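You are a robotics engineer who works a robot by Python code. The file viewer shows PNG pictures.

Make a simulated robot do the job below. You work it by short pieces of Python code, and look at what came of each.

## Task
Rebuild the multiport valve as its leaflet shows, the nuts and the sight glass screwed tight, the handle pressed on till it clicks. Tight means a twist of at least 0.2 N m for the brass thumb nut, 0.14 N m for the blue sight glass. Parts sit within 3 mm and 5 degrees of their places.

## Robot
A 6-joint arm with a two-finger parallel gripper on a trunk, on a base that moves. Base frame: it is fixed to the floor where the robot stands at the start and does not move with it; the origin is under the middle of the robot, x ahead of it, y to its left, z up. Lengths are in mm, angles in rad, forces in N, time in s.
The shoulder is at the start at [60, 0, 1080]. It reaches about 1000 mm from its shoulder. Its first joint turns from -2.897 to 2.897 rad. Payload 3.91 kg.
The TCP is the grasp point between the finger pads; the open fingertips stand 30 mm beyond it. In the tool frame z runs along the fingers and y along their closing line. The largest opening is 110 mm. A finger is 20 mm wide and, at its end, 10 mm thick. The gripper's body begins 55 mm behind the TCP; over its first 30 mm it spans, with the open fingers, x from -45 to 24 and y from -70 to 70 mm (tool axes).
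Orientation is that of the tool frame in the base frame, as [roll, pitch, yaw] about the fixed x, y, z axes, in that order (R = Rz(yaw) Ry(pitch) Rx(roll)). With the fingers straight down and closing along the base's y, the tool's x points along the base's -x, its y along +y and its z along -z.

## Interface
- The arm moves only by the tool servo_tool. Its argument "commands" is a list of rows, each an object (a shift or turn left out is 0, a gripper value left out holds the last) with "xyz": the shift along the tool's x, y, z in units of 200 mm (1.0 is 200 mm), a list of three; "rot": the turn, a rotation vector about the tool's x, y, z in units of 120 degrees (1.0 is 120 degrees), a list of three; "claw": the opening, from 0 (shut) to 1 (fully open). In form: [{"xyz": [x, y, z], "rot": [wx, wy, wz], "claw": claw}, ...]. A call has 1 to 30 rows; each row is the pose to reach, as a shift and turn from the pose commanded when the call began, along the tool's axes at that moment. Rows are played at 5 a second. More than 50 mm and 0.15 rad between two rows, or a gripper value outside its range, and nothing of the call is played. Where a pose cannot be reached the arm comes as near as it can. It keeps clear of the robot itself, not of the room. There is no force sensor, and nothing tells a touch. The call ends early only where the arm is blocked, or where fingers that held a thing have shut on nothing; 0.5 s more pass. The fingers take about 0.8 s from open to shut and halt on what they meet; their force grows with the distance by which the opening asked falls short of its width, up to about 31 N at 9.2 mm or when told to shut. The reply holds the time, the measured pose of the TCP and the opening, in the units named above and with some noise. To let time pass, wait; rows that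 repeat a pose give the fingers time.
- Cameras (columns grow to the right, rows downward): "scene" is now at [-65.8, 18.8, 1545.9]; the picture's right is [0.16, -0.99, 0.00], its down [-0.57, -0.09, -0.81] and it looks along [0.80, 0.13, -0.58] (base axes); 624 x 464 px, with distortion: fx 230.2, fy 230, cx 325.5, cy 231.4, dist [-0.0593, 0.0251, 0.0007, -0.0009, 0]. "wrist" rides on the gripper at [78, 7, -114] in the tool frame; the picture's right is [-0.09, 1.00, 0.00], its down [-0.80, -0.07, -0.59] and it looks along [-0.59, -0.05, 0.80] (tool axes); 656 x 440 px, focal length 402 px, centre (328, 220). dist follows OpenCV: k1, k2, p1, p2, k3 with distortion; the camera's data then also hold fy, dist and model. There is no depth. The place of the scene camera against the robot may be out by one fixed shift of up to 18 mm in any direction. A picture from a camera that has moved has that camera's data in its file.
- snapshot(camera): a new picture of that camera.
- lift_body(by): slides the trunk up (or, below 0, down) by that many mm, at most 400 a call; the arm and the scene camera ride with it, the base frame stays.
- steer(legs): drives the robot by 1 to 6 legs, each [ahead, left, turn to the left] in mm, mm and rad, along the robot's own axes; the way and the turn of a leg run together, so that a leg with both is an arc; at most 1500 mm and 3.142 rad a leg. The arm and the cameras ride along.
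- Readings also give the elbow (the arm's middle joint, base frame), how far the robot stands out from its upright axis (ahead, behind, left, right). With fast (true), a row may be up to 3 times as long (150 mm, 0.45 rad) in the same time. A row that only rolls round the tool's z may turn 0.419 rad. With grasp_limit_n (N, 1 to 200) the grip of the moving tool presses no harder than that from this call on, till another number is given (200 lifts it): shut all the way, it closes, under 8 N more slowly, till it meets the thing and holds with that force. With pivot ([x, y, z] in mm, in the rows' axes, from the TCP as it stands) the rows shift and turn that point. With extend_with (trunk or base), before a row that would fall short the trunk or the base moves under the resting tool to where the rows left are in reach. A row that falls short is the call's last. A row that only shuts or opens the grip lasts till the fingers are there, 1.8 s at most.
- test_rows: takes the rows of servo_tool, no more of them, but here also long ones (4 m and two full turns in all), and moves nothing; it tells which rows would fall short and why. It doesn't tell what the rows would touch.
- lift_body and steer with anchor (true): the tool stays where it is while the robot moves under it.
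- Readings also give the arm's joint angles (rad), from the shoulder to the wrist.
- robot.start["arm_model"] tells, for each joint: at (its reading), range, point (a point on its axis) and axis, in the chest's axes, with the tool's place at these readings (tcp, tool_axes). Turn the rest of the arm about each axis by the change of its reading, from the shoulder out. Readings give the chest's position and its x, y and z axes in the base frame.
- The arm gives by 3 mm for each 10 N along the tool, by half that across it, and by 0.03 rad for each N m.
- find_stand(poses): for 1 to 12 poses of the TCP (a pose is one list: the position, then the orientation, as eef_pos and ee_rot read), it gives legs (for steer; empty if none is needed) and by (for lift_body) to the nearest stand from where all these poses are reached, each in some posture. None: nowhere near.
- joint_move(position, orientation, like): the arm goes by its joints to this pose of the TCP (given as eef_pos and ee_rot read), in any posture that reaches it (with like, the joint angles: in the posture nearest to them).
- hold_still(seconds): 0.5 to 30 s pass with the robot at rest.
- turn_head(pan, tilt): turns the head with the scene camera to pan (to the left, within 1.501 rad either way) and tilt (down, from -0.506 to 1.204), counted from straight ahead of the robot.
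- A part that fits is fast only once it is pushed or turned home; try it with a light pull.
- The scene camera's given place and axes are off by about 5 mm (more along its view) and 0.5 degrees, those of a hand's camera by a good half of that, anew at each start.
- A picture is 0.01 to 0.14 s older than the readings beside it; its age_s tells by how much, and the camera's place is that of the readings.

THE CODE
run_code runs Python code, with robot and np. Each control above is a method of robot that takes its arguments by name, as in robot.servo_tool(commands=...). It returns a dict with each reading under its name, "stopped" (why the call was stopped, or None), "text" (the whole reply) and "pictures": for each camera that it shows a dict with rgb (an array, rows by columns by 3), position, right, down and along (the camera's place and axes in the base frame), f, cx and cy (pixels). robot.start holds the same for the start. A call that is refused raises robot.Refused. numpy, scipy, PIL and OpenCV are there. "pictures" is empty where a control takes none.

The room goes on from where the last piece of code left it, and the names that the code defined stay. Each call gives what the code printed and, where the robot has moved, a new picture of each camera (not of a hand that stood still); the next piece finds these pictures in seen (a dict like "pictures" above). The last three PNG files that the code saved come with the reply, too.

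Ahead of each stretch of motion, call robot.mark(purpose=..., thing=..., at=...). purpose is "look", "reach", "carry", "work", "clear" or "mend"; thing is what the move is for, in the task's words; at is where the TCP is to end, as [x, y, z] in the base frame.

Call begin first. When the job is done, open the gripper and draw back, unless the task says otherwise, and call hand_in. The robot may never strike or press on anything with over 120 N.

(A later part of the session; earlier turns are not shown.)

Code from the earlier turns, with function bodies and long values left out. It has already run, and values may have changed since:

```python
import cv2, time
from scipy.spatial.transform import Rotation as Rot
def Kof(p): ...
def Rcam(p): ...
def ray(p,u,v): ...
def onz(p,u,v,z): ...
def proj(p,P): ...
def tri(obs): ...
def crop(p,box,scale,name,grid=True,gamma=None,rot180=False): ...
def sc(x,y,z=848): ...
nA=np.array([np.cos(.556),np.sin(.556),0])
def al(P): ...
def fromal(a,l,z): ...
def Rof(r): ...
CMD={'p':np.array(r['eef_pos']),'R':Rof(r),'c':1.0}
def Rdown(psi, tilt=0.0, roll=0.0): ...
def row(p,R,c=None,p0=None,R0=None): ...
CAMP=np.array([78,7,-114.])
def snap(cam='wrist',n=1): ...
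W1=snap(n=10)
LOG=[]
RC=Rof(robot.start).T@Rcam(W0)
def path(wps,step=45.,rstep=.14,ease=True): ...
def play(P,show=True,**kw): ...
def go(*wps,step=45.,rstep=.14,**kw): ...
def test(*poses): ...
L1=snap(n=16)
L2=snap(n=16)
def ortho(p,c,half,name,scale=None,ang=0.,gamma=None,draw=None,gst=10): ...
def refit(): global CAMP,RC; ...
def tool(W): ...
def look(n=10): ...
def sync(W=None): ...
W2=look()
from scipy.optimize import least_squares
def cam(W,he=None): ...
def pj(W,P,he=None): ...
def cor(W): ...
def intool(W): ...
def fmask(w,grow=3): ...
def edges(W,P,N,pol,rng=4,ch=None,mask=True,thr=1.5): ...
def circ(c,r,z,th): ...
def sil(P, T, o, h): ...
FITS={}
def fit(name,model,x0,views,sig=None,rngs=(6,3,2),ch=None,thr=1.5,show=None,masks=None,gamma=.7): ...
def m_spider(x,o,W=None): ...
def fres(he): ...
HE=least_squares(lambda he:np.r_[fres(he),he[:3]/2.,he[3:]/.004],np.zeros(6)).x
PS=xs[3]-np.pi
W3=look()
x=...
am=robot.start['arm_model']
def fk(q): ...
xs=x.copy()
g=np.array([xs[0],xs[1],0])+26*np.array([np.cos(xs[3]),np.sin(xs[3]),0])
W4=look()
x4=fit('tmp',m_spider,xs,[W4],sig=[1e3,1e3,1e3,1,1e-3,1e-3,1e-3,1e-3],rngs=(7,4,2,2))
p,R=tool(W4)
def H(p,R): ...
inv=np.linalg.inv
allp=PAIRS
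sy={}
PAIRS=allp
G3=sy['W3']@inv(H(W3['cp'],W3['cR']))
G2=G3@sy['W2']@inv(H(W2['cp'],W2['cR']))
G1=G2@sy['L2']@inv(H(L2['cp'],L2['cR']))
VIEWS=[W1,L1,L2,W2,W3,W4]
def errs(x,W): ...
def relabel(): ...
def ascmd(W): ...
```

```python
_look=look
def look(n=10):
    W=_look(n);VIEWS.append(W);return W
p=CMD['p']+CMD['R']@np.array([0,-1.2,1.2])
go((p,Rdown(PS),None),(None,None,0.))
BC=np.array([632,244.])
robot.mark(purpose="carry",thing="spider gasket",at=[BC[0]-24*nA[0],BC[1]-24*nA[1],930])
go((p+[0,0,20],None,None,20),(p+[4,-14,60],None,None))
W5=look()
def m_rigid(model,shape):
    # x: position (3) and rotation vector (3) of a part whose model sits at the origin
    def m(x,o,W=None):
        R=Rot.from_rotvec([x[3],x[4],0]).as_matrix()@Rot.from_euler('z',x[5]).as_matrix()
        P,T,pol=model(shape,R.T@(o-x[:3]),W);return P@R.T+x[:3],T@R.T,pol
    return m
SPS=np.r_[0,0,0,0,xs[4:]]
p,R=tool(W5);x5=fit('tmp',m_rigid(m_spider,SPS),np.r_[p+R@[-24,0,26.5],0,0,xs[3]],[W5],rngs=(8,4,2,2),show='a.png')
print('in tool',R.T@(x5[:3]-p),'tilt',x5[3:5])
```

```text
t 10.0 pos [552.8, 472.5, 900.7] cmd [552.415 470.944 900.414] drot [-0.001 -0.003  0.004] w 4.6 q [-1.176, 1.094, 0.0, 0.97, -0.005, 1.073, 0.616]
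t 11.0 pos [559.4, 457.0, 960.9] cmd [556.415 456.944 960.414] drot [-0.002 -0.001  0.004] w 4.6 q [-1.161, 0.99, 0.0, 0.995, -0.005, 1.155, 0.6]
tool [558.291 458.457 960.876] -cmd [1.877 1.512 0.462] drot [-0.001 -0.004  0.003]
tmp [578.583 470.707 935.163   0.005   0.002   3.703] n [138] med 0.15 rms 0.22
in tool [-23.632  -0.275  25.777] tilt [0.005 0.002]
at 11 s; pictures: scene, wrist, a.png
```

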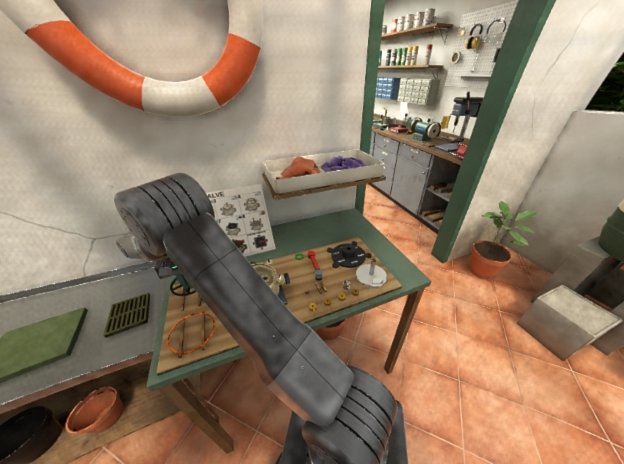

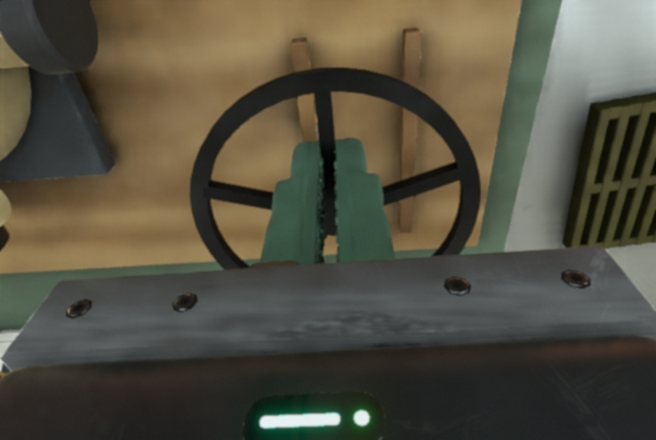

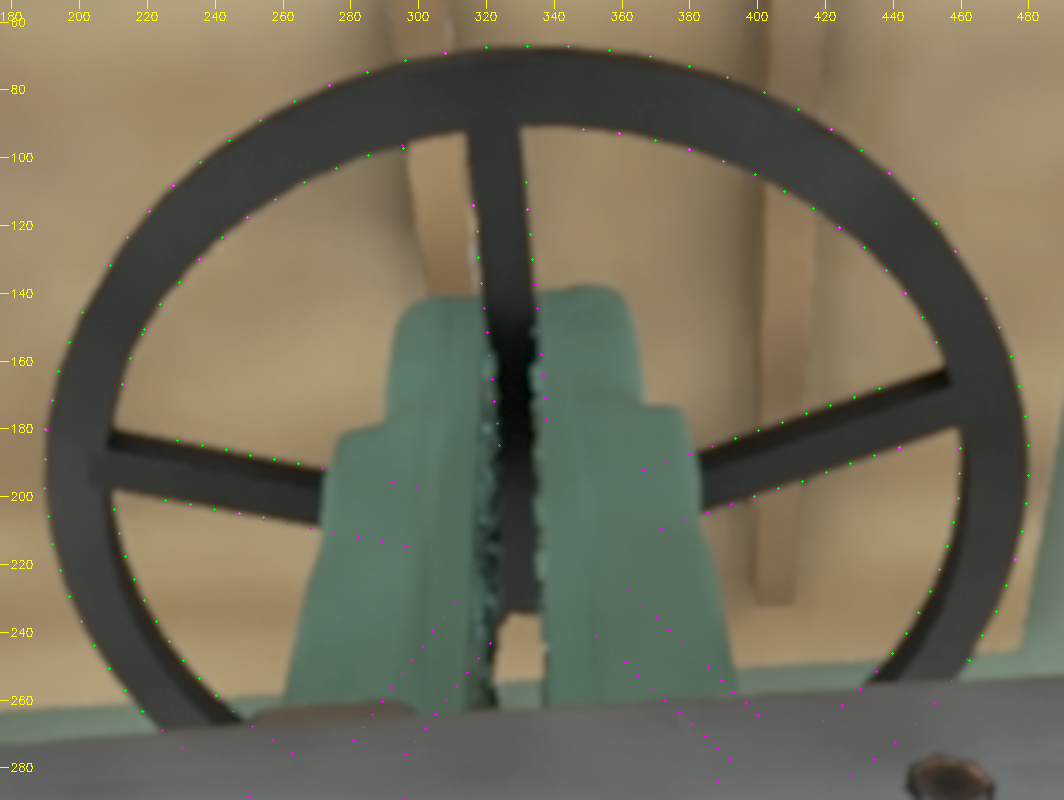

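```python
INH=R.T@(x5[:3]-p)
t=np.r_[BC,0]-Rdown(PS)@INH;t[2]=0
p=CMD['p']
go((p+[8,-32,35],None,None,50),(p+[18,-72,54],None,None,50),(t+[0,0,1015],None,None))
W6=look();crop(W6,(150,0,510,280),3.5,'a.png');
```

```text
t 12.7 pos [613.0, 234.8, 1016.2] cmd [ 611.767  231.787 1015.   ] drot [-0.    -0.003  0.004] w 4.6 q [-0.871, 0.648, 0.0, 1.477, -0.003, 1.014, 0.309]
tool [ 613.162  234.577 1016.377] -cmd [1.395 2.789 1.377] drot [-0.001 -0.004  0.005]
at 13 s; pictures: scene, wrist, a.png
```

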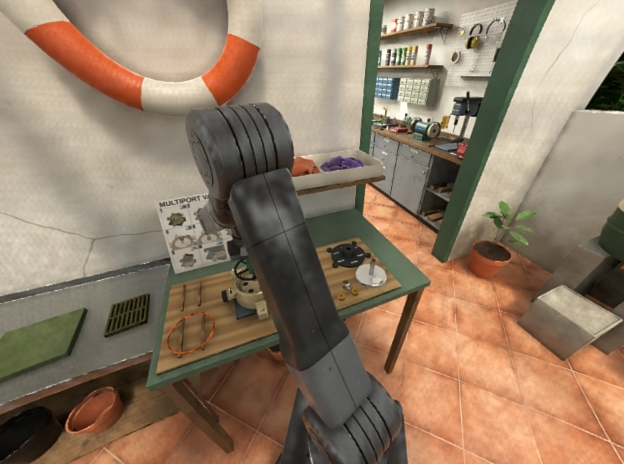

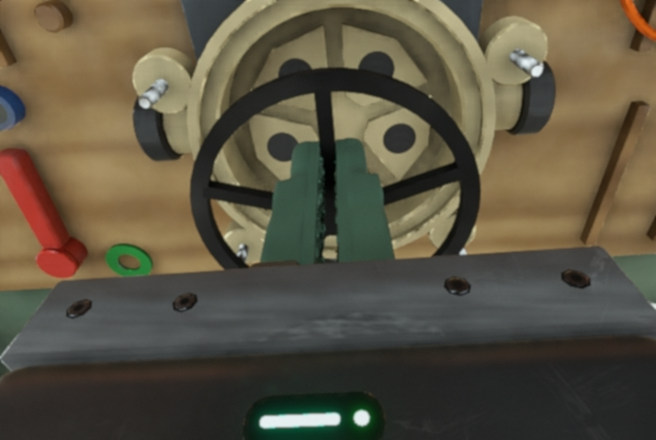

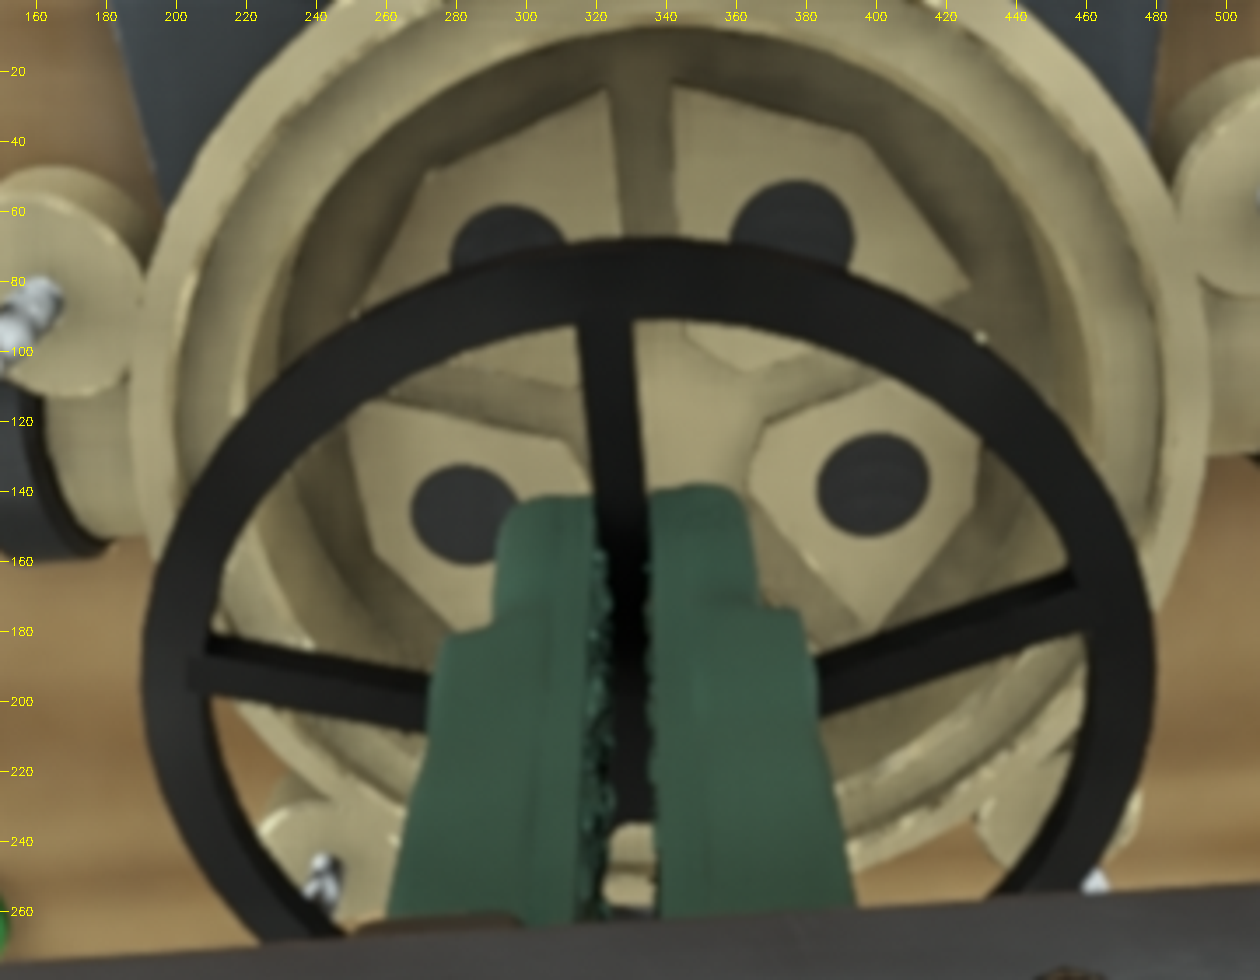

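```python
def m_ports(x,o,W=None):
    cx,cy,z,a,Rp,rp=x;Ps=[];Ts=[]
    for k in range(5):
        b=a+k*2*np.pi/5;P,T=circ((cx+Rp*np.cos(b),cy+Rp*np.sin(b)),rp,z,np.radians(np.arange(0,360,12.)));Ps.append(P);Ts.append(T)
    return np.vstack(Ps),np.vstack(Ts),1
def dil(m,k): return cv2.dilate(m.astype(np.uint8),np.ones((2*k+1,2*k+1),np.uint8))>0
mk=(W5['f32'].mean(2)<45);mk[:,:180]=0;mk[:,490:]=0;mk[:60]=0;MSP=dil(mk,4)|fmask(4.6)
xp=fit('ports',m_ports,[632,246,902,PS,35,9.3],[W1,W6],masks=[True,MSP],rngs=(7,4,2,2),show='a.png')
C1,C6=cor(W1),cor(W6)
for n_,o in dict(stud1top=[(C1,364.5,145),(C6,538,70)],stud1base=[(C1,363,135),(C6,517,57)],stud2top=[(C1,223,238),(C6,145,102)],stud2base=[(C1,226,228),(C6,161,86)]).items(): print(n_,tri(o))
ortho(C6,[xp[0],xp[1],930],125,'b.png',ang=PS);
```

```text
ports [623.684 245.655 916.302   0.554  35.397   9.119] n [150, 76] med 0.22 rms 0.29
stud1top (array([548.55 , 294.186, 964.929]), [0.46, 0.46])
stud1base (array([549.371, 294.226, 944.125]), [0.2, 0.2])
stud2top (array([641.153, 154.095, 951.197]), [0.12, 0.12])
stud2base (array([633.139, 157.829, 945.99 ]), [0.01, 0.01])
at 13 s; pictures: a.png, b.png
```

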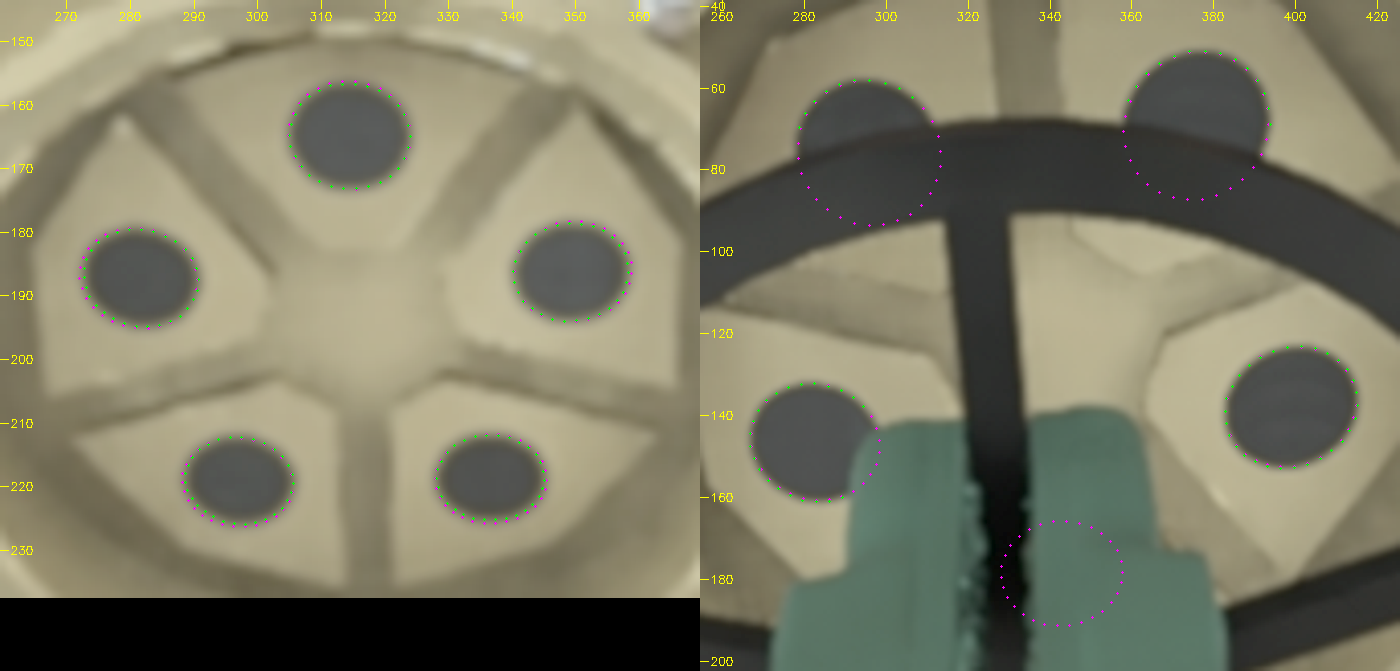

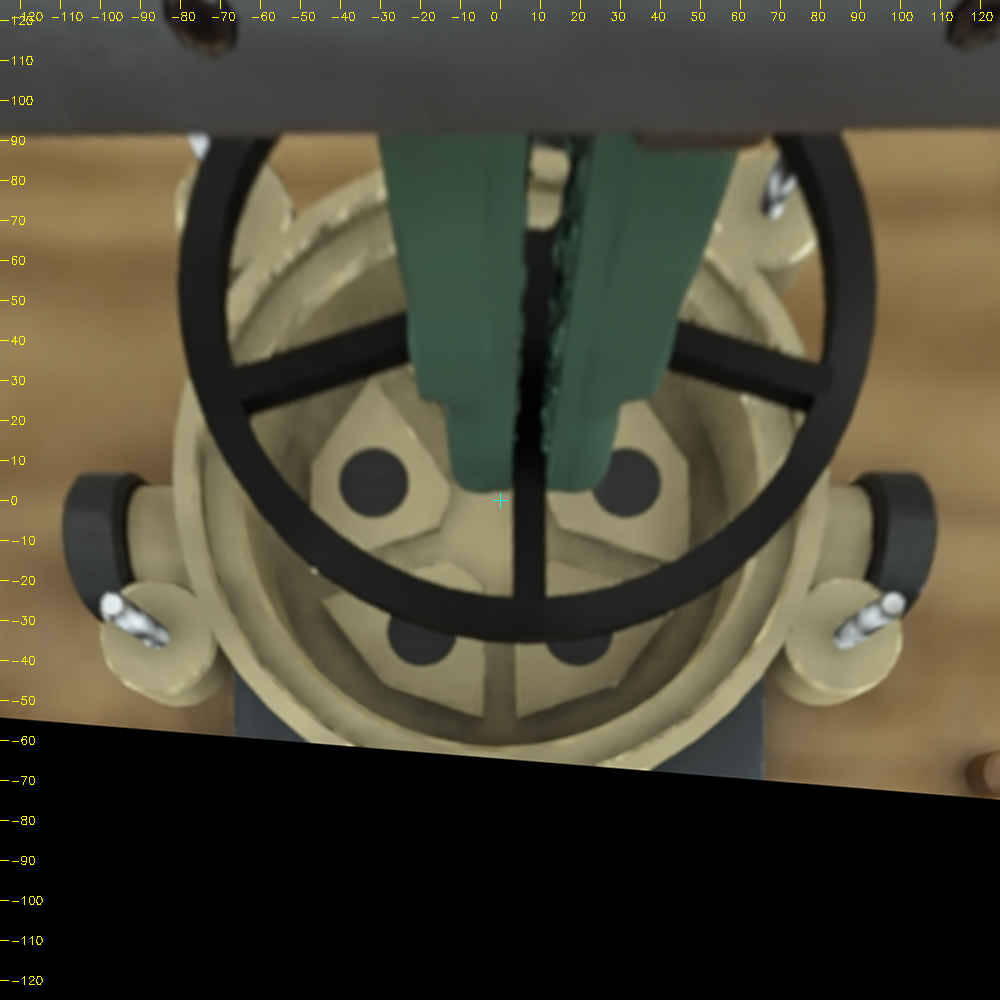

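```python
BC=xp[:2].copy()
t=np.r_[BC,0]-Rdown(PS)@INH;t[2]=0
go((t+[-.7,-1.5,982],None,None,25))
W7=look();crop(W7,(110,0,560,280),3,'b.png');
xp=fit('ports',m_ports,xp,[W1,W6,W7],masks=[True,MSP,MSP],rngs=(7,4,2,2),show='a.png')
```

```text
t 13.5 pos [602.9, 233.2, 983.4] cmd [602.751 231.943 982.   ] drot [-0.002 -0.001  0.004] w 4.6 q [-0.885, 0.684, 0.0, 1.531, -0.005, 0.925, 0.325]
tool [603.06  233.343 983.507] -cmd [0.309 1.401 1.507] drot [-0.002 -0.003  0.003]
ports [623.618 245.699 916.699   0.554  35.271   9.202] n [150, 76, 55] med 0.25 rms 0.33
at 14 s; pictures: scene, wrist, b.png, a.png
```

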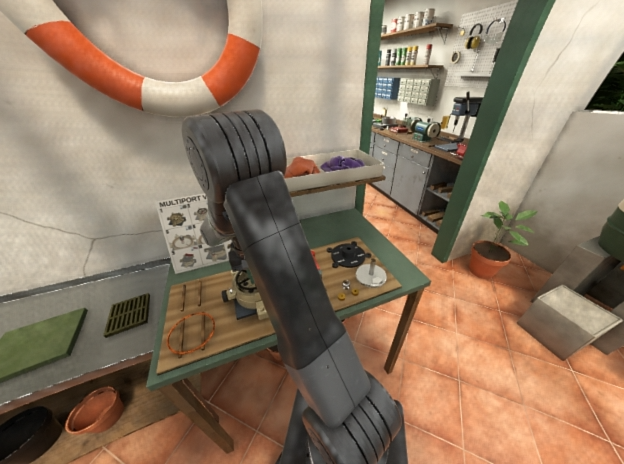

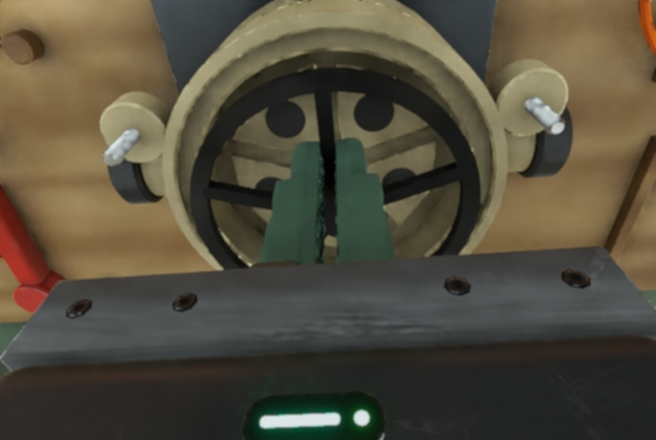

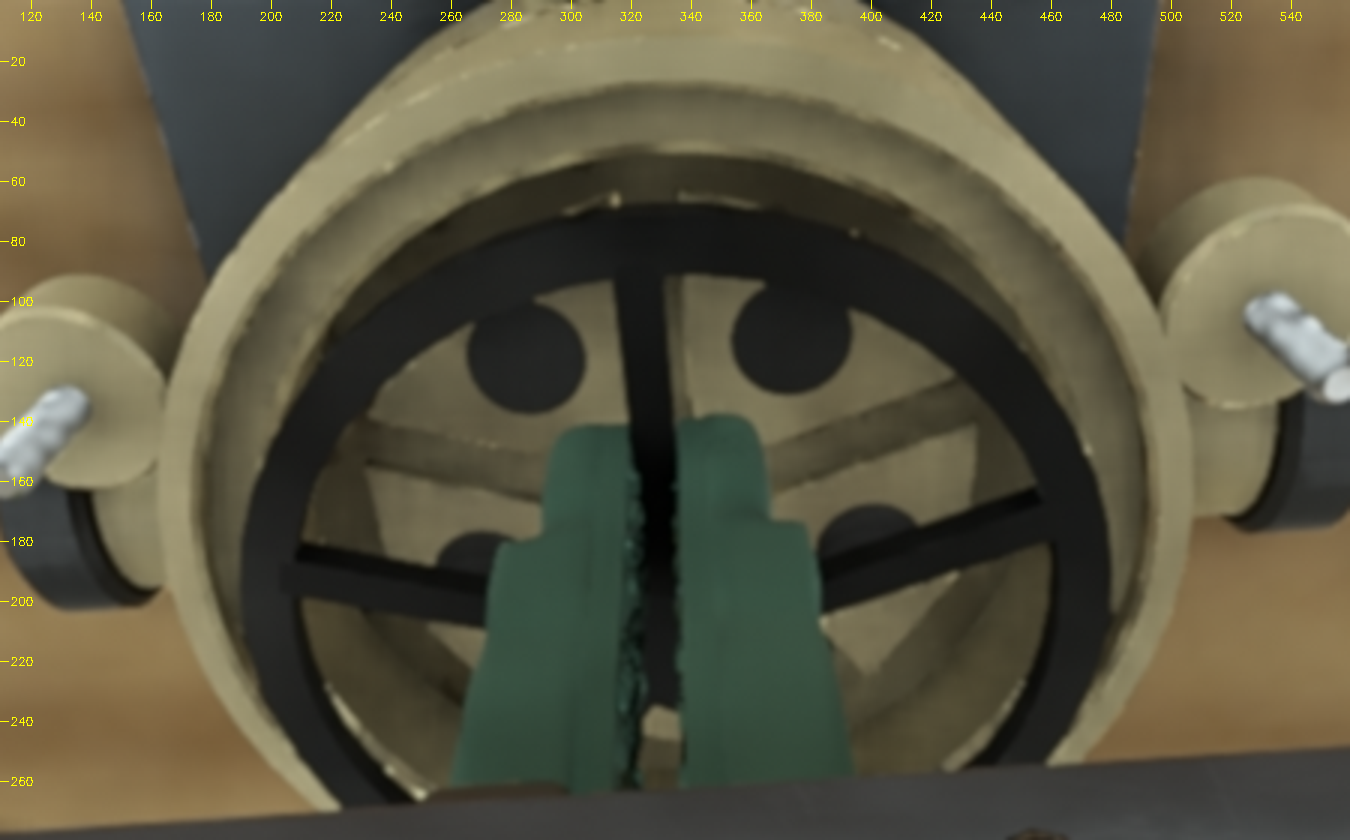

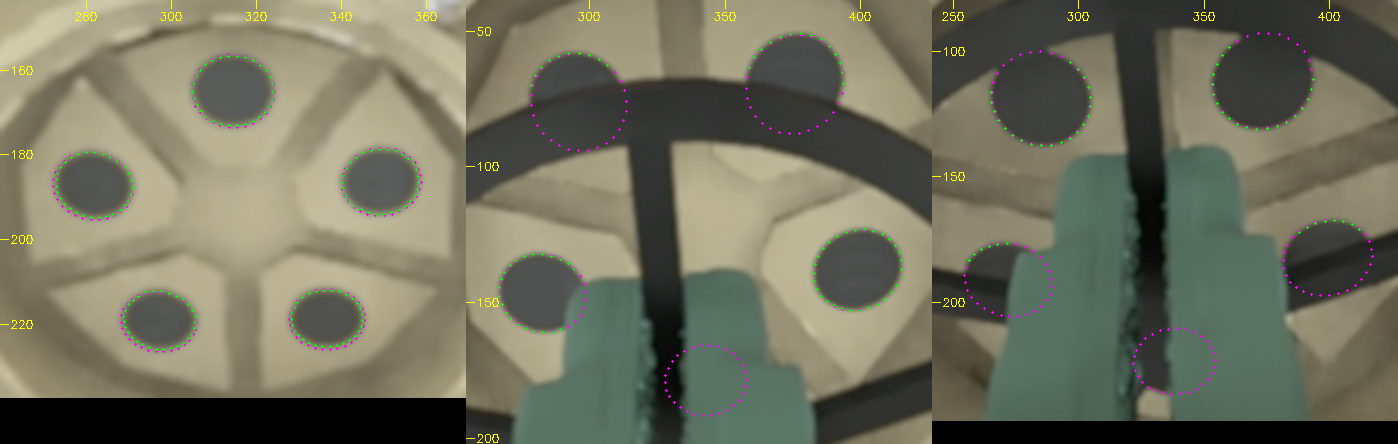

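```python
def cam(W,he=None):
    he=HE if he is None else he
    R=W.get('_R')
    if R is None or W.get('_id')!=id(W['right']): R=Rcam(W);W['_R']=R;W['_id']=id(W['right'])
    d=he+W.get('dv',0)
    return np.array(W['position'])+R@d[:3],R@cv2.Rodrigues(d[3:6].copy())[0]
def intool(W):
    d=dict(W);d.update(position=CAMP.copy(),right=RC[:,0].copy(),down=RC[:,1],along=RC[:,2]);d.pop('dv',None);d.pop('_R',None);return d
def cor(W):
    o,R=cam(W);d=dict(W);d.update(position=o,right=R[:,0],down=R[:,1],along=R[:,2],cx=327.5,cy=219.5,given=W);d.pop('_R',None);return d
def toolv(W):
    # tool pose as the picture tells it (with the view's own correction)
    o,R=cam(W);ot,Rt=cam(intool(W));Q=R@Rt.T;return o-Q@ot,Q
def bundle(names,wt=.35):
    global HE
    Vs=[];[Vs.append(W) for n in names for W in FITS[n]['views'] if not any(W is V for V in Vs)]
    sz=np.cumsum([6,6*len(Vs)]+[len(FITS[n]['x']) for n in names]);sv=np.array([.5]*3+[.0017]*3)
    def res(z):
        he=z[:6];dv=z[6:sz[1]].reshape(-1,6)
        for W,d in zip(Vs,dv): W['dv']=d.copy()
        out=[fres(he),he[:3]/2.,he[3:]/.004,(dv/sv).ravel()]
        for i,n in enumerate(names):
            F=FITS[n];x=z[sz[i+1]:sz[i+2]];r=F['res'](x,he);out+=[r/np.sqrt(np.sqrt(1+(r/.4)**2))/.3*wt,(x-F['x0'])/F['sig']]
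        return np.concatenate(out)
    z=np.concatenate([HE]+[W.get('dv',np.zeros(6)) for W in Vs]+[FITS[n]['x'] for n in names])
    s=least_squares(res,z,x_scale='jac',max_nfev=25);z=s.x;res(z);HE=z[:6].copy();sd=np.sqrt(np.diag(np.linalg.pinv(s.jac.T@s.jac)))
    print('HE',HE*[1,1,1,1e3,1e3,1e3],'+-',sd[:6]*[1,1,1,1e3,1e3,1e3]);print((z[6:sz[1]].reshape(-1,6)*[1,1,1,1e3,1e3,1e3]).round(1))
    for i,n in enumerate(names):
        FITS[n]['x']=z[sz[i+1]:sz[i+2]].copy();print(n,FITS[n]['x'],'+-',sd[sz[i+1]:sz[i+2]].round(2),'med',np.median(abs(FITS[n]['res'](FITS[n]['x']))).round(2))
def m_body(x,o,W=None):
    cx,cy,z,a,Rp,rp,zt,Re,ae,re,zl,Rb,zr,Ri=x
    P,T,_=m_ports(x[:6],o);Ps=[P];Ts=[T];pol=[np.ones(len(P))]
    for s in(-1,1):
        b=a+s*ae;c=np.array([cx+Re*np.cos(b),cy+Re*np.sin(b)]);P,T=circ(c,re,zt,b+np.radians(np.arange(-130,131,10.)));Ps.append(P);Ts.append(T);pol.append(-np.ones(len(P)))
    P,T=circ((cx,cy),Rb,zl,np.radians(np.arange(0,360,5.)));Ps.append(P);Ts.append(T);pol.append(np.ones(len(P)))
    P,T=circ((cx,cy),Ri,zr,np.radians(np.arange(0,360,5.)));Ps.append(P);Ts.append(T);pol.append(np.ones(len(P)))
    return np.vstack(Ps),np.vstack(Ts),np.concatenate(pol)
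xb=fit('body',m_body,np.r_[xp,945,88.5,np.radians(115),13.5,940,62.5,945,71.5],[W1,W6,W7],masks=[True,MSP,MSP],rngs=(5,3,2,2),show='a.png')
fit('spider',m_spider,xs,[W1,W2,W3,W4],rngs=(6,5))
bundle(['body','spider'])
xb=FITS['body']['x'];xs=FITS['spider']['x'];SPS=np.r_[0,0,0,0,xs[4:]]
p,R=toolv(W7);x5=fit('tmp',m_rigid(m_spider,SPS),np.r_[p+R@INH,0,0,xs[3]],[W7],rngs=(4,2,2));print('offset',x5[:3]-xb[:3],x5[5]-np.pi-xb[3],p)
```

```text
body [623.366 245.558 917.226   0.553  35.183   9.183 942.438  88.427   2.007  13.718 936.397  62.032 941.886  70.77 ] n [333, 184, 158] med 0.3 rms 0.49
spider [573.508 483.911 876.058   3.701  60.508  53.669   5.683   4.818] n [215, 212, 147, 138] med 0.86 rms 1.18
HE [-0.082  0.628  2.153 -0.645 -3.597 -2.142] +- [0.293 0.353 0.393 1.83  1.681 1.716]
[[ 0.1  0.3 -0.2 -1.1 -0.6  0.1]
 [ 0.2 -0.3  0.3  0.4  0.5  1.1]
 [ 0.   0.  -0.1  0.3  0.3 -1.1]
 [-0.4 -0.3 -0.4  1.2 -1.1 -0.7]
 [-0.   0.  -0.2 -0.2  0.1 -0.3]
 [ 0.2  0.2  0.5 -0.6  0.2  0.3]]
body [622.334 245.105 919.955   0.554  34.709   9.038 944.204  87.25    2.004  13.557 939.034  61.159 944.234  69.713] +- [0.58 0.33 0.88 0.   0.13 0.05 0.88 0.31 0.   0.08 0.85 0.21 0.83 0.24] med 0.18
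spider [573.802 483.889 875.909   3.696  60.326  53.568   5.658   5.073] +- [0.5  0.43 0.79 0.   0.19 0.17 0.09 0.21] med 0.12
tmp [623.087 245.614 958.475  -0.001   0.      3.703] n [129] med 0.18 rms 0.39
offset [ 0.753  0.508 38.52 ] 0.0067391639789443625 [602.993 233.358 983.598]
at 14 s; pictures: a.png
```

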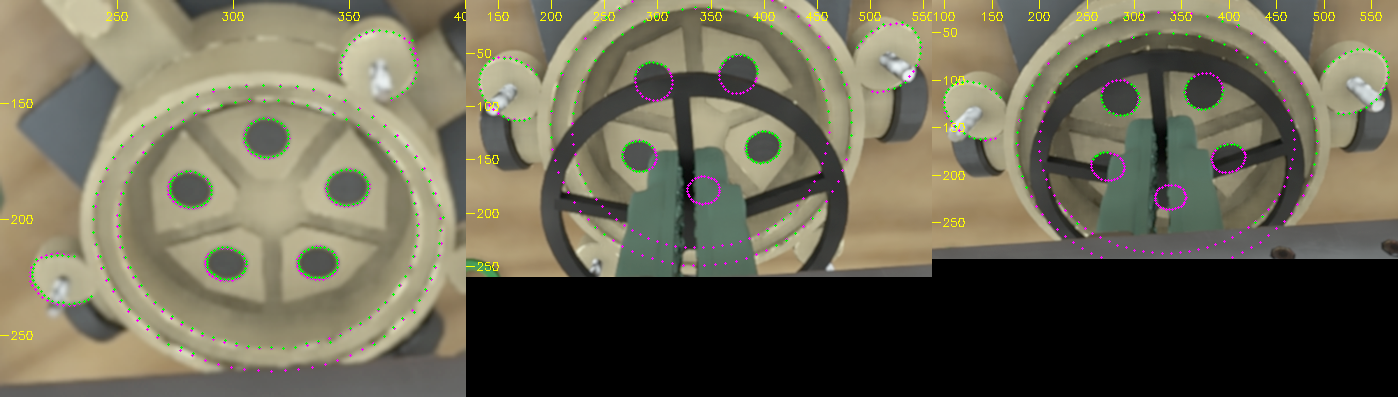

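```python
def rel(d,c=None,step=45.,dR=None,**kw):
    return go((CMD['p']+np.array(d,float),None if dR is None else Rot.from_rotvec(dR).as_matrix()@CMD['R'],c,step),**kw)
FITS['body']['x0'][7]=88;FITS['body']['sig'][7]=.25;FITS['spider']['x0'][4]=60.45;FITS['spider']['sig'][4]=.2
bundle(['body','spider']);xb=FITS['body']['x'];xs=FITS['spider']['x'];SPS=np.r_[0,0,0,0,xs[4:]]
rel([-.3,-.3,-12.5],dR=[0,0,-.005])
def locbody(W,mask=True,model=None,show=None):
    return fit('tmpb',model or m_body_s,np.r_[0,0,0,0],[W],masks=[mask],rngs=(5,3,2,2),show=show)
def m_body_s(d,o,W=None):
    x=xb.copy();x[:2]+=d[:2];x[[2,6,10,12]]+=d[2];x[3]+=d[3];return m_body(x,o,W)
def chk(W):
    p,R=toolv(W);x5=fit('tmp',m_rigid(m_spider,SPS),np.r_[p+R@INH,0,0,xs[3]],[W],rngs=(5,3,2,2),thr=.8);d=locbody(W,MSP)
    print('in tool',R.T@(x5[:3]-p),'offset',x5[:3]-xb[:3]-d[:3],x5[5]-np.pi-xb[3]-d[3])
W8=look();chk(W8)
```

```text
HE [-0.038  0.574  2.124 -0.944 -3.895 -2.09 ] +- [0.289 0.353 0.393 1.829 1.658 1.715]
[[ 0.1  0.2 -0.4 -1.1 -0.6  0.2]
 [-0.  -0.2  0.3  0.5 -0.   1. ]
 [-0.2 -0.   0.   0.4 -0.1 -1.1]
 [-0.3 -0.3 -0.4  1.2 -0.8 -0.6]
 [ 0.1  0.1 -0.2 -0.2  0.3 -0.2]
 [ 0.3  0.2  0.6 -0.6  0.4  0.3]]
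body [622.911 245.027 919.016   0.554  34.862   9.077 943.167  87.728   2.003  13.619 938.145  61.431 943.394  70.023] +- [0.5  0.33 0.73 0.   0.1  0.05 0.7  0.19 0.   0.07 0.71 0.16 0.7  0.18] med 0.2
spider [573.832 484.037 875.775   3.696  60.384  53.617   5.665   5.067] +- [0.45 0.38 0.66 0.   0.14 0.13 0.09 0.21] med 0.12
t 14.2 pos [603.1, 234.1, 971.6] cmd [602.451 231.643 969.5  ] drot [-0.003 -0.003 -0.   ] w 4.6 q [-0.885, 0.707, 0.0, 1.534, -0.005, 0.901, 0.332]
tool [603.141 234.642 970.437] -cmd [0.69  2.999 0.937] drot [-0.001 -0.002  0.   ]
tmp [623.319 246.838 945.106  -0.002   0.004   3.694] n [131] med 0.17 rms 0.35
tmpb [-0.947  0.419 -0.976 -0.001] n [161] med 0.21 rms 0.25
in tool [-23.554  -0.099  25.353] offset [ 1.355  1.392 27.066] -0.0005319990276230803
at 14 s; pictures: scene, wrist
```

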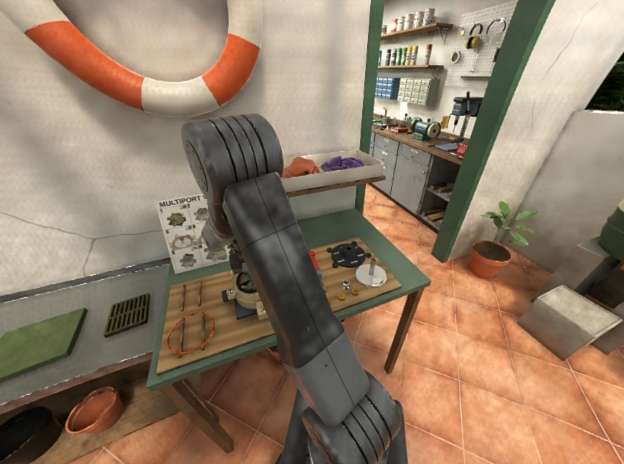

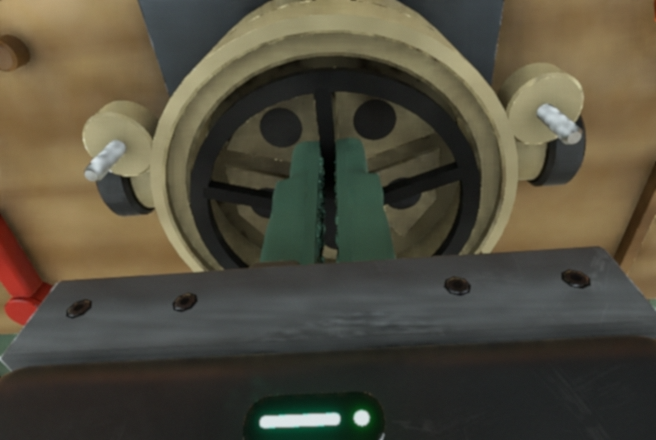

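```python
p=CMD['p']
go((p+[-1.4,-1.4,-.5],None,None),(p+[-1.5,-1.5,-5],None,None),(p+[-1.5,-1.5,-18],None,None,8))
W9=look();chk(W9)
```

```text
t 15.2 pos [602.7, 230.3, 953.8] cmd [600.951 230.143 951.5  ] drot [-0.003 -0.005  0.001] w 4.6 q [-0.887, 0.731, 0.0, 1.559, -0.005, 0.848, 0.333]
tool [601.914 230.893 953.119] -cmd [0.963 0.75  1.619] drot [-0.001 -0.005  0.002]
tmp [622.055 243.166 927.653  -0.002   0.005   3.698] n [103] med 0.24 rms 0.44
tmpb [ 0.514 -0.403 -0.296 -0.001] n [157] med 0.16 rms 0.29
in tool [-23.496   0.001  25.549] offset [-1.37  -1.458  8.933] 0.0024188675027425424
at 15 s; pictures: scene, wrist
```

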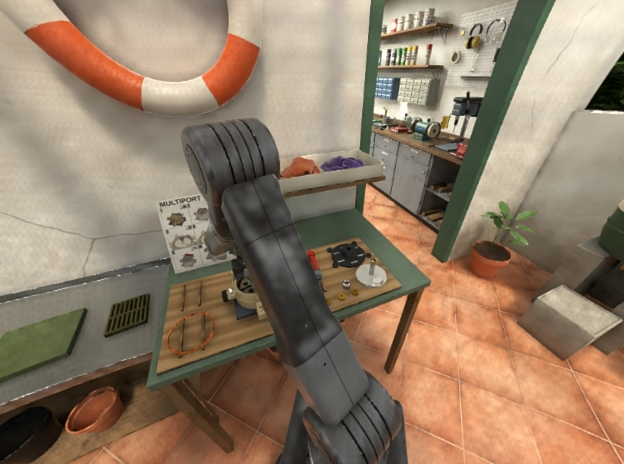

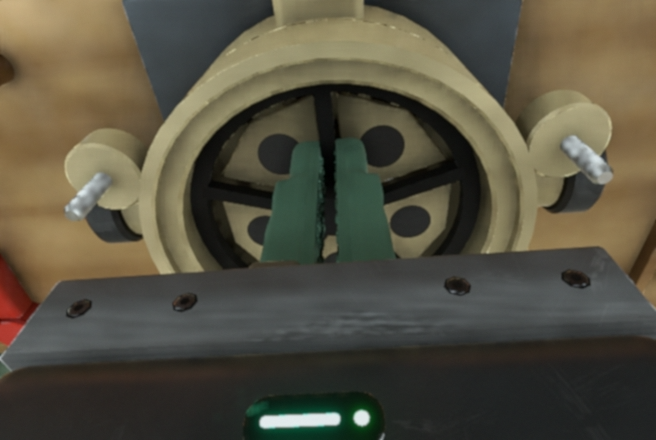

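```python
rel([.9,.9,-4.2])
W10=look();chk(W10);crop(W10,(170,60,500,280),4,'a.png',gamma=.6);
```

```text
t 15.8 pos [601.9, 232.1, 951.1] cmd [601.851 231.043 947.3  ] drot [-0.002 -0.002  0.001] w 4.6 q [-0.883, 0.738, 0.0, 1.555, -0.002, 0.846, 0.328]
tool [601.47  231.124 949.5  ] -cmd [-0.381  0.082  2.2  ] drot [-0.001 -0.001  0.002]
tmp [621.547 243.359 923.788   0.004   0.008   3.706] n [94] med 0.42 rms 0.49
tmpb [-0.097 -0.195 -1.622 -0.   ] n [160] med 0.16 rms 0.35
in tool [-23.496  -0.081  25.726] offset [-1.267 -1.473  6.394] 0.010800938818367925
at 16 s; pictures: scene, wrist, a.png
```

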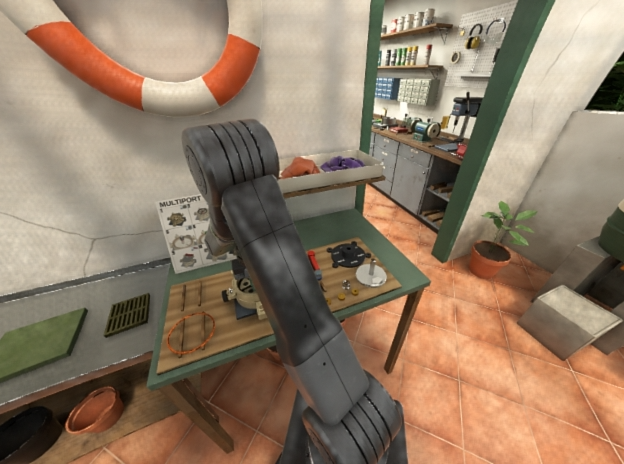

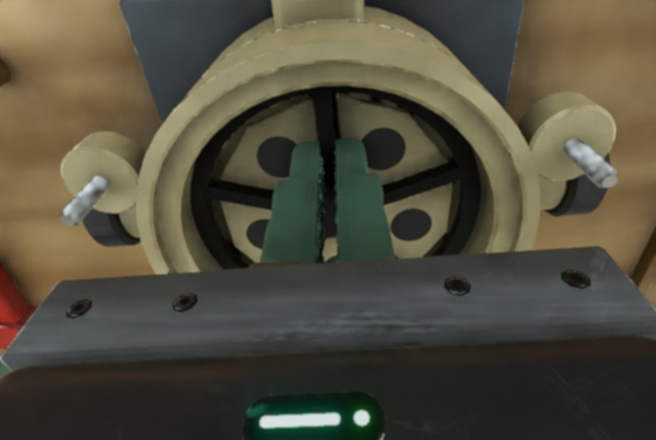

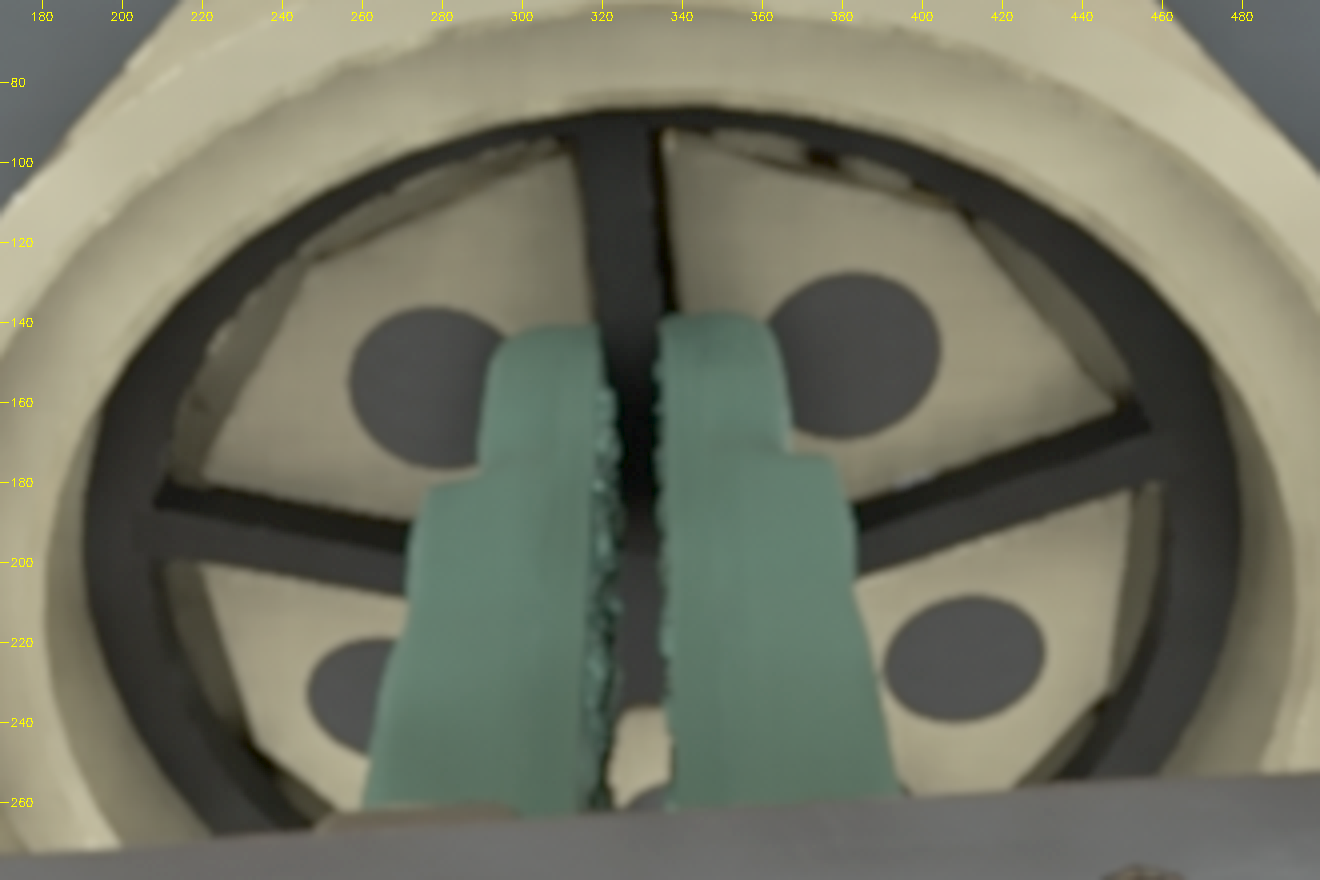

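```python
CH=H([178.3,-103,1081],Rot.from_rotvec([.0017,-.0004,-.0053]).as_matrix())
JI=[0,1,3,4,5,6]
def ik(p,R,q0):
    def f(z):
        q=np.zeros(7);q[JI]=z;M=CH@H(*fk(q));return np.r_[M[:3,3]-p,300*Rot.from_matrix(M[:3,:3]@R.T).as_rotvec()]
    return least_squares(f,np.array(q0)[JI]).x
prev=None
for W in (W2,W3,W4,W5,W6,W7,W8,W9,W10):
    qc=ik(W['cp'],W['cR'],W['q']);qm=ik(*tool(W),W['q'])
    print('dcmd',None if prev is None else ((qc-prev)*1e3).round(1),'cam-cmd',((qm-qc)*1e3).round(1),'read-cmd',((np.array(W['q'])[JI]-qc)*1e3).round(1));prev=qc
for r_,_,_ in LOG: print(r_['chest position'],r_['chest axes'][0],r_['chest axes'][1],r_['robot x, y, heading'],r_['trunk travel left (down, up)'])
```

```text
dcmd None cam-cmd [ 0.3 -6.5 10.4  2.  -7.3 -2.7] read-cmd [ -0.7 -16.9  17.5   1.6  -9.4  -1.4]
dcmd [   3.7  111.7   41.1   -3.2 -146.3    1.6] cam-cmd [ 3.6 -2.6  4.2  5.5 -1.3 -3.4] read-cmd [  2.6 -11.6  11.4   4.7  -5.1  -3. ]
dcmd [ -0.9  30.1  11.1  -3.8 -44.6  -1.9] cam-cmd [ 1.4 -3.3 -0.1 -0.2  2.6 -4.5] read-cmd [  0.5 -11.7   3.3   0.5  -0.5  -3.2]
dcmd [  17.  -102.9   25.2    4.9   77.2  -17.3] cam-cmd [ 0.6  3.6 -9.1 -4.2  5.2 -1.9] read-cmd [ 0.4 -7.8  1.  -4.3  2.3 -1.8]
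dcmd [ 293.  -345.9  488.6   -1.  -143.  -292.4] cam-cmd [-3.1  2.2 -9.  -5.2  5.4  0.7] read-cmd [-2.6 -3.9 -5.6 -1.3  4.3 -0.5]
dcmd [-14.   41.1  47.3  -0.1 -88.4  14.2] cam-cmd [-2.9 -1.2 -3.7 -5.4  4.4  3.3] read-cmd [-2.5 -8.9  1.1 -3.3  3.6  1.4]
dcmd [ -0.   20.6   9.5  -0.  -30.    5.1] cam-cmd [-3.8  2.3 -8.4 -3.3  6.1  5.5] read-cmd [-2.5 -6.5 -5.4 -3.2  9.7  3.2]
dcmd [ -0.3  28.4  16.8  -0.1 -45.2   0.5] cam-cmd [-1.5 -1.9 -2.2 -6.5  2.   4.3] read-cmd [ -4.2 -10.9   2.8  -3.2   1.9   3.8]
dcmd [ 0.3  9.6 -2.1 -0.  -7.5 -0.2] cam-cmd [-1.2 -4.4  0.2 -1.6  4.   0. ] read-cmd [ -0.4 -13.5   0.9  -0.1   7.4  -1. ]
[178.0, -103.6, 1081.5] [1.0, -0.0053, -0.0005] [0.0053, 1.0, -0.0015] [181.4, -104.2, -0.009] [-495.0, 45.0]
[178.1, -103.7, 1081.4] [1.0, -0.0053, -0.0005] [0.0053, 1.0, -0.0014] [181.4, -104.2, -0.009] [-495.0, 45.0]
[178.5, -102.0, 1080.5] [1.0, -0.0053, -0.0004] [0.0053, 1.0, -0.002] [181.4, -104.2, -0.009] [-495.0, 45.0]
[178.5, -101.8, 1080.5] [1.0, -0.0053, -0.0005] [0.0053, 1.0, -0.0021] [181.4, -104.2, -0.009] [-495.0, 45.0]
[178.6, -101.7, 1080.5] [1.0, -0.0053, -0.0005] [0.0053, 1.0, -0.0022] [181.4, -104.2, -0.009] [-495.0, 45.0]
[178.6, -101.6, 1080.4] [1.0, -0.0053, -0.0005] [0.0053, 1.0, -0.0023] [181.4, -104.2, -0.009] [-495.0, 45.0]
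[178.6, -101.5, 1080.4] [1.0, -0.0052, -0.0006] [0.0052, 1.0, -0.0024] [181.4, -104.2, -0.009] [-495.0, 45.0]
[178.3, -103.5, 1081.2] [1.0, -0.0052, -0.0007] [0.0052, 1.0, -0.0012] [181.4, -104.2, -0.009] [-495.0, 45.0]
[178.2, -103.3, 1081.3] [1.0, -0.0053, -0.0007] [0.0053, 1.0, -0.0014] [181.4, -104.2, -0.009] [-495.0, 45.0]
[178.3, -103.3, 1081.3] [1.0, -0.0053, -0.0007] [0.0053, 1.0, -0.0014] [181.4, -104.2, -0.009] [-495.0, 45.0]
[178.5, -103.0, 1081.3] [1.0, -0.0052, -0.0009] [0.0052, 1.0, -0.0016] [181.4, -104.2, -0.009] [-495.0, 45.0]
[178.3, -103.5, 1080.7] [1.0, -0.0052, -0.0002] [0.0052, 1.0, -0.0011] [181.4, -104.2, -0.009] [-495.0, 45.0]
at 16 s; pictures: none, as the robot has not moved
```

```python
p,R=toolv(W8);x5=fit('tmp',m_rigid(m_spider,SPS),np.r_[p+R@INH,0,0,xs[3]],[W8],rngs=(5,3,2,2),thr=.8);INH=R.T@(x5[:3]-p)
rel([1.2,1.3,-2.3])
W11=look();d=locbody(W11,MSP);p,R=toolv(W11);print('offset',p+R@INH-xb[:3]-d[:3]);crop(W11,(170,60,500,280),4,'a.png',gamma=.6);
```

```text
tmp [623.32  246.836 945.106  -0.002   0.004   3.694] n [132] med 0.17 rms 0.35
t 16.2 pos [602.0, 232.1, 951.1] cmd [603.051 232.343 945.   ] drot [-0.002 -0.002  0.001] w 4.7 q [-0.883, 0.742, 0.0, 1.552, -0.002, 0.85, 0.328]
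tool [601.536 231.136 949.649] -cmd [-1.515 -1.206  4.649] drot [-0.001 -0.001  0.002]
tmpb [-0.083 -0.281 -1.586  0.   ] n [156] med 0.15 rms 0.27
offset [-1.281 -1.395  6.67 ]
at 16 s; pictures: scene, wrist, a.png
```

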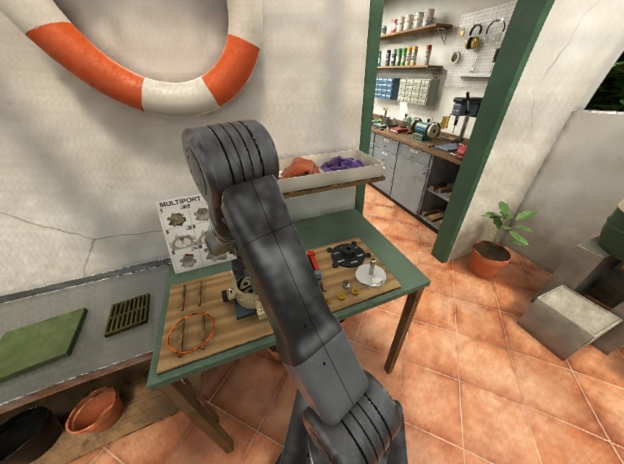

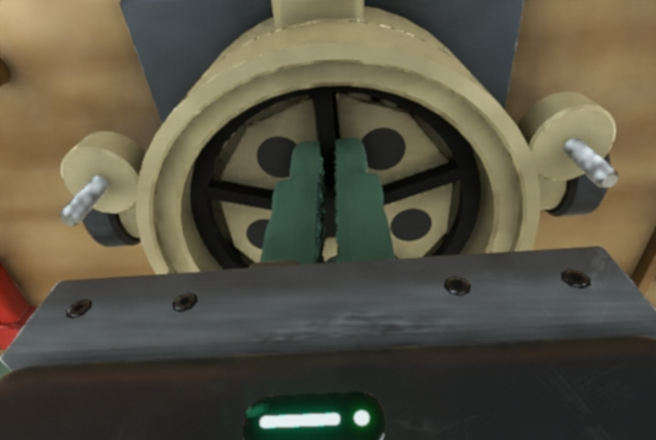

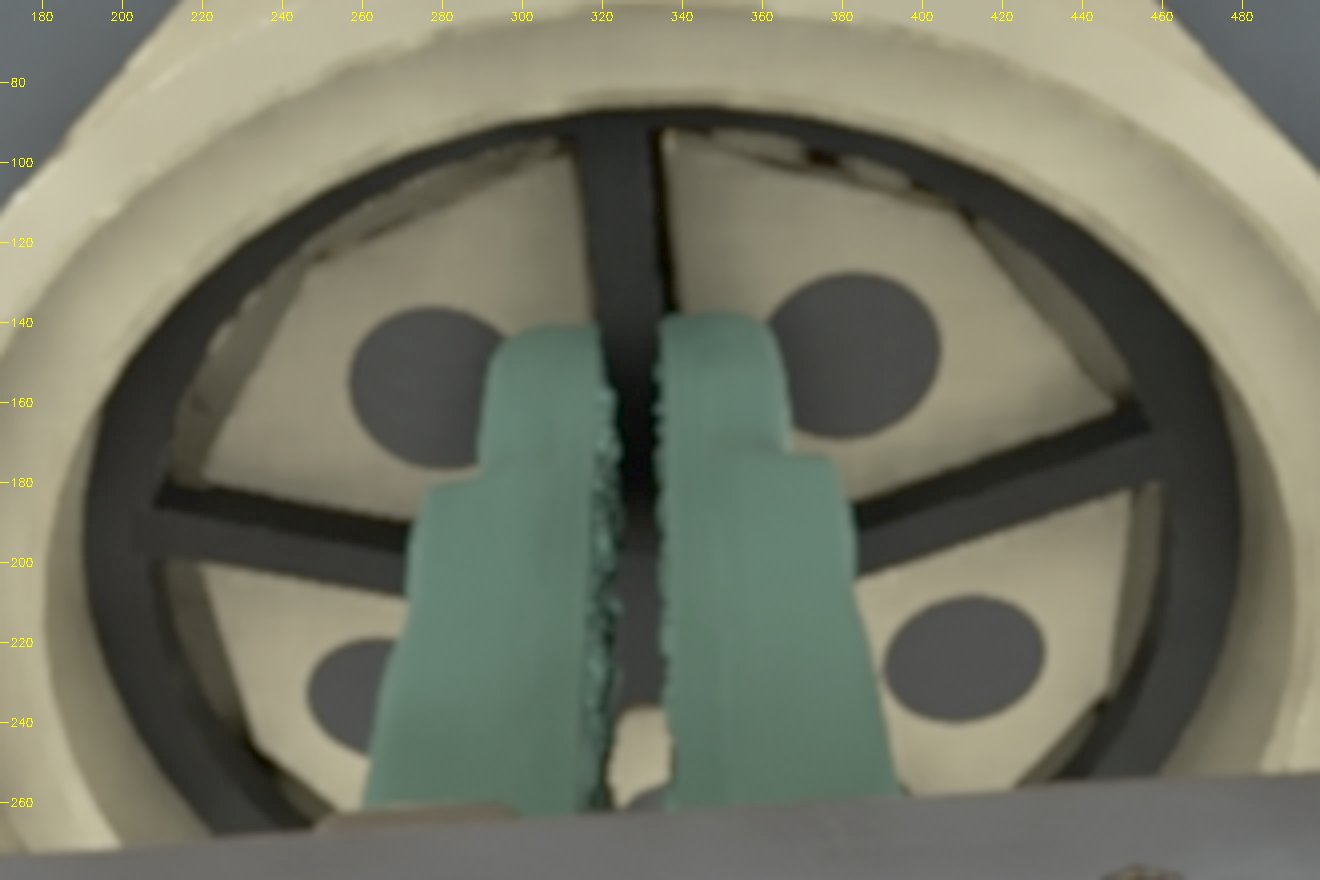

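```python
p=CMD['p']+[-1.5,-1.5,2.8]
robot.mark(purpose="clear",thing="spider gasket",at=(p+[0,0,22]).tolist())
go((p,None,None),(None,None,16/110),(p+[0,0,22],None,None,22))
W12=look();crop(W12,(170,30,500,280),4,'a.png',gamma=.6);
```

```text
t 17.8 pos [601.1, 230.8, 970.6] cmd [601.551 230.843 969.8  ] drot [-0.003 -0.001  0.001] w 16.1 q [-0.885, 0.705, 0.0, 1.545, -0.002, 0.894, 0.33]
tool [601.597 230.705 970.402] -cmd [ 0.046 -0.138  0.602] drot [-0.004  0.002  0.   ]
at 18 s; pictures: scene, wrist, a.png
```

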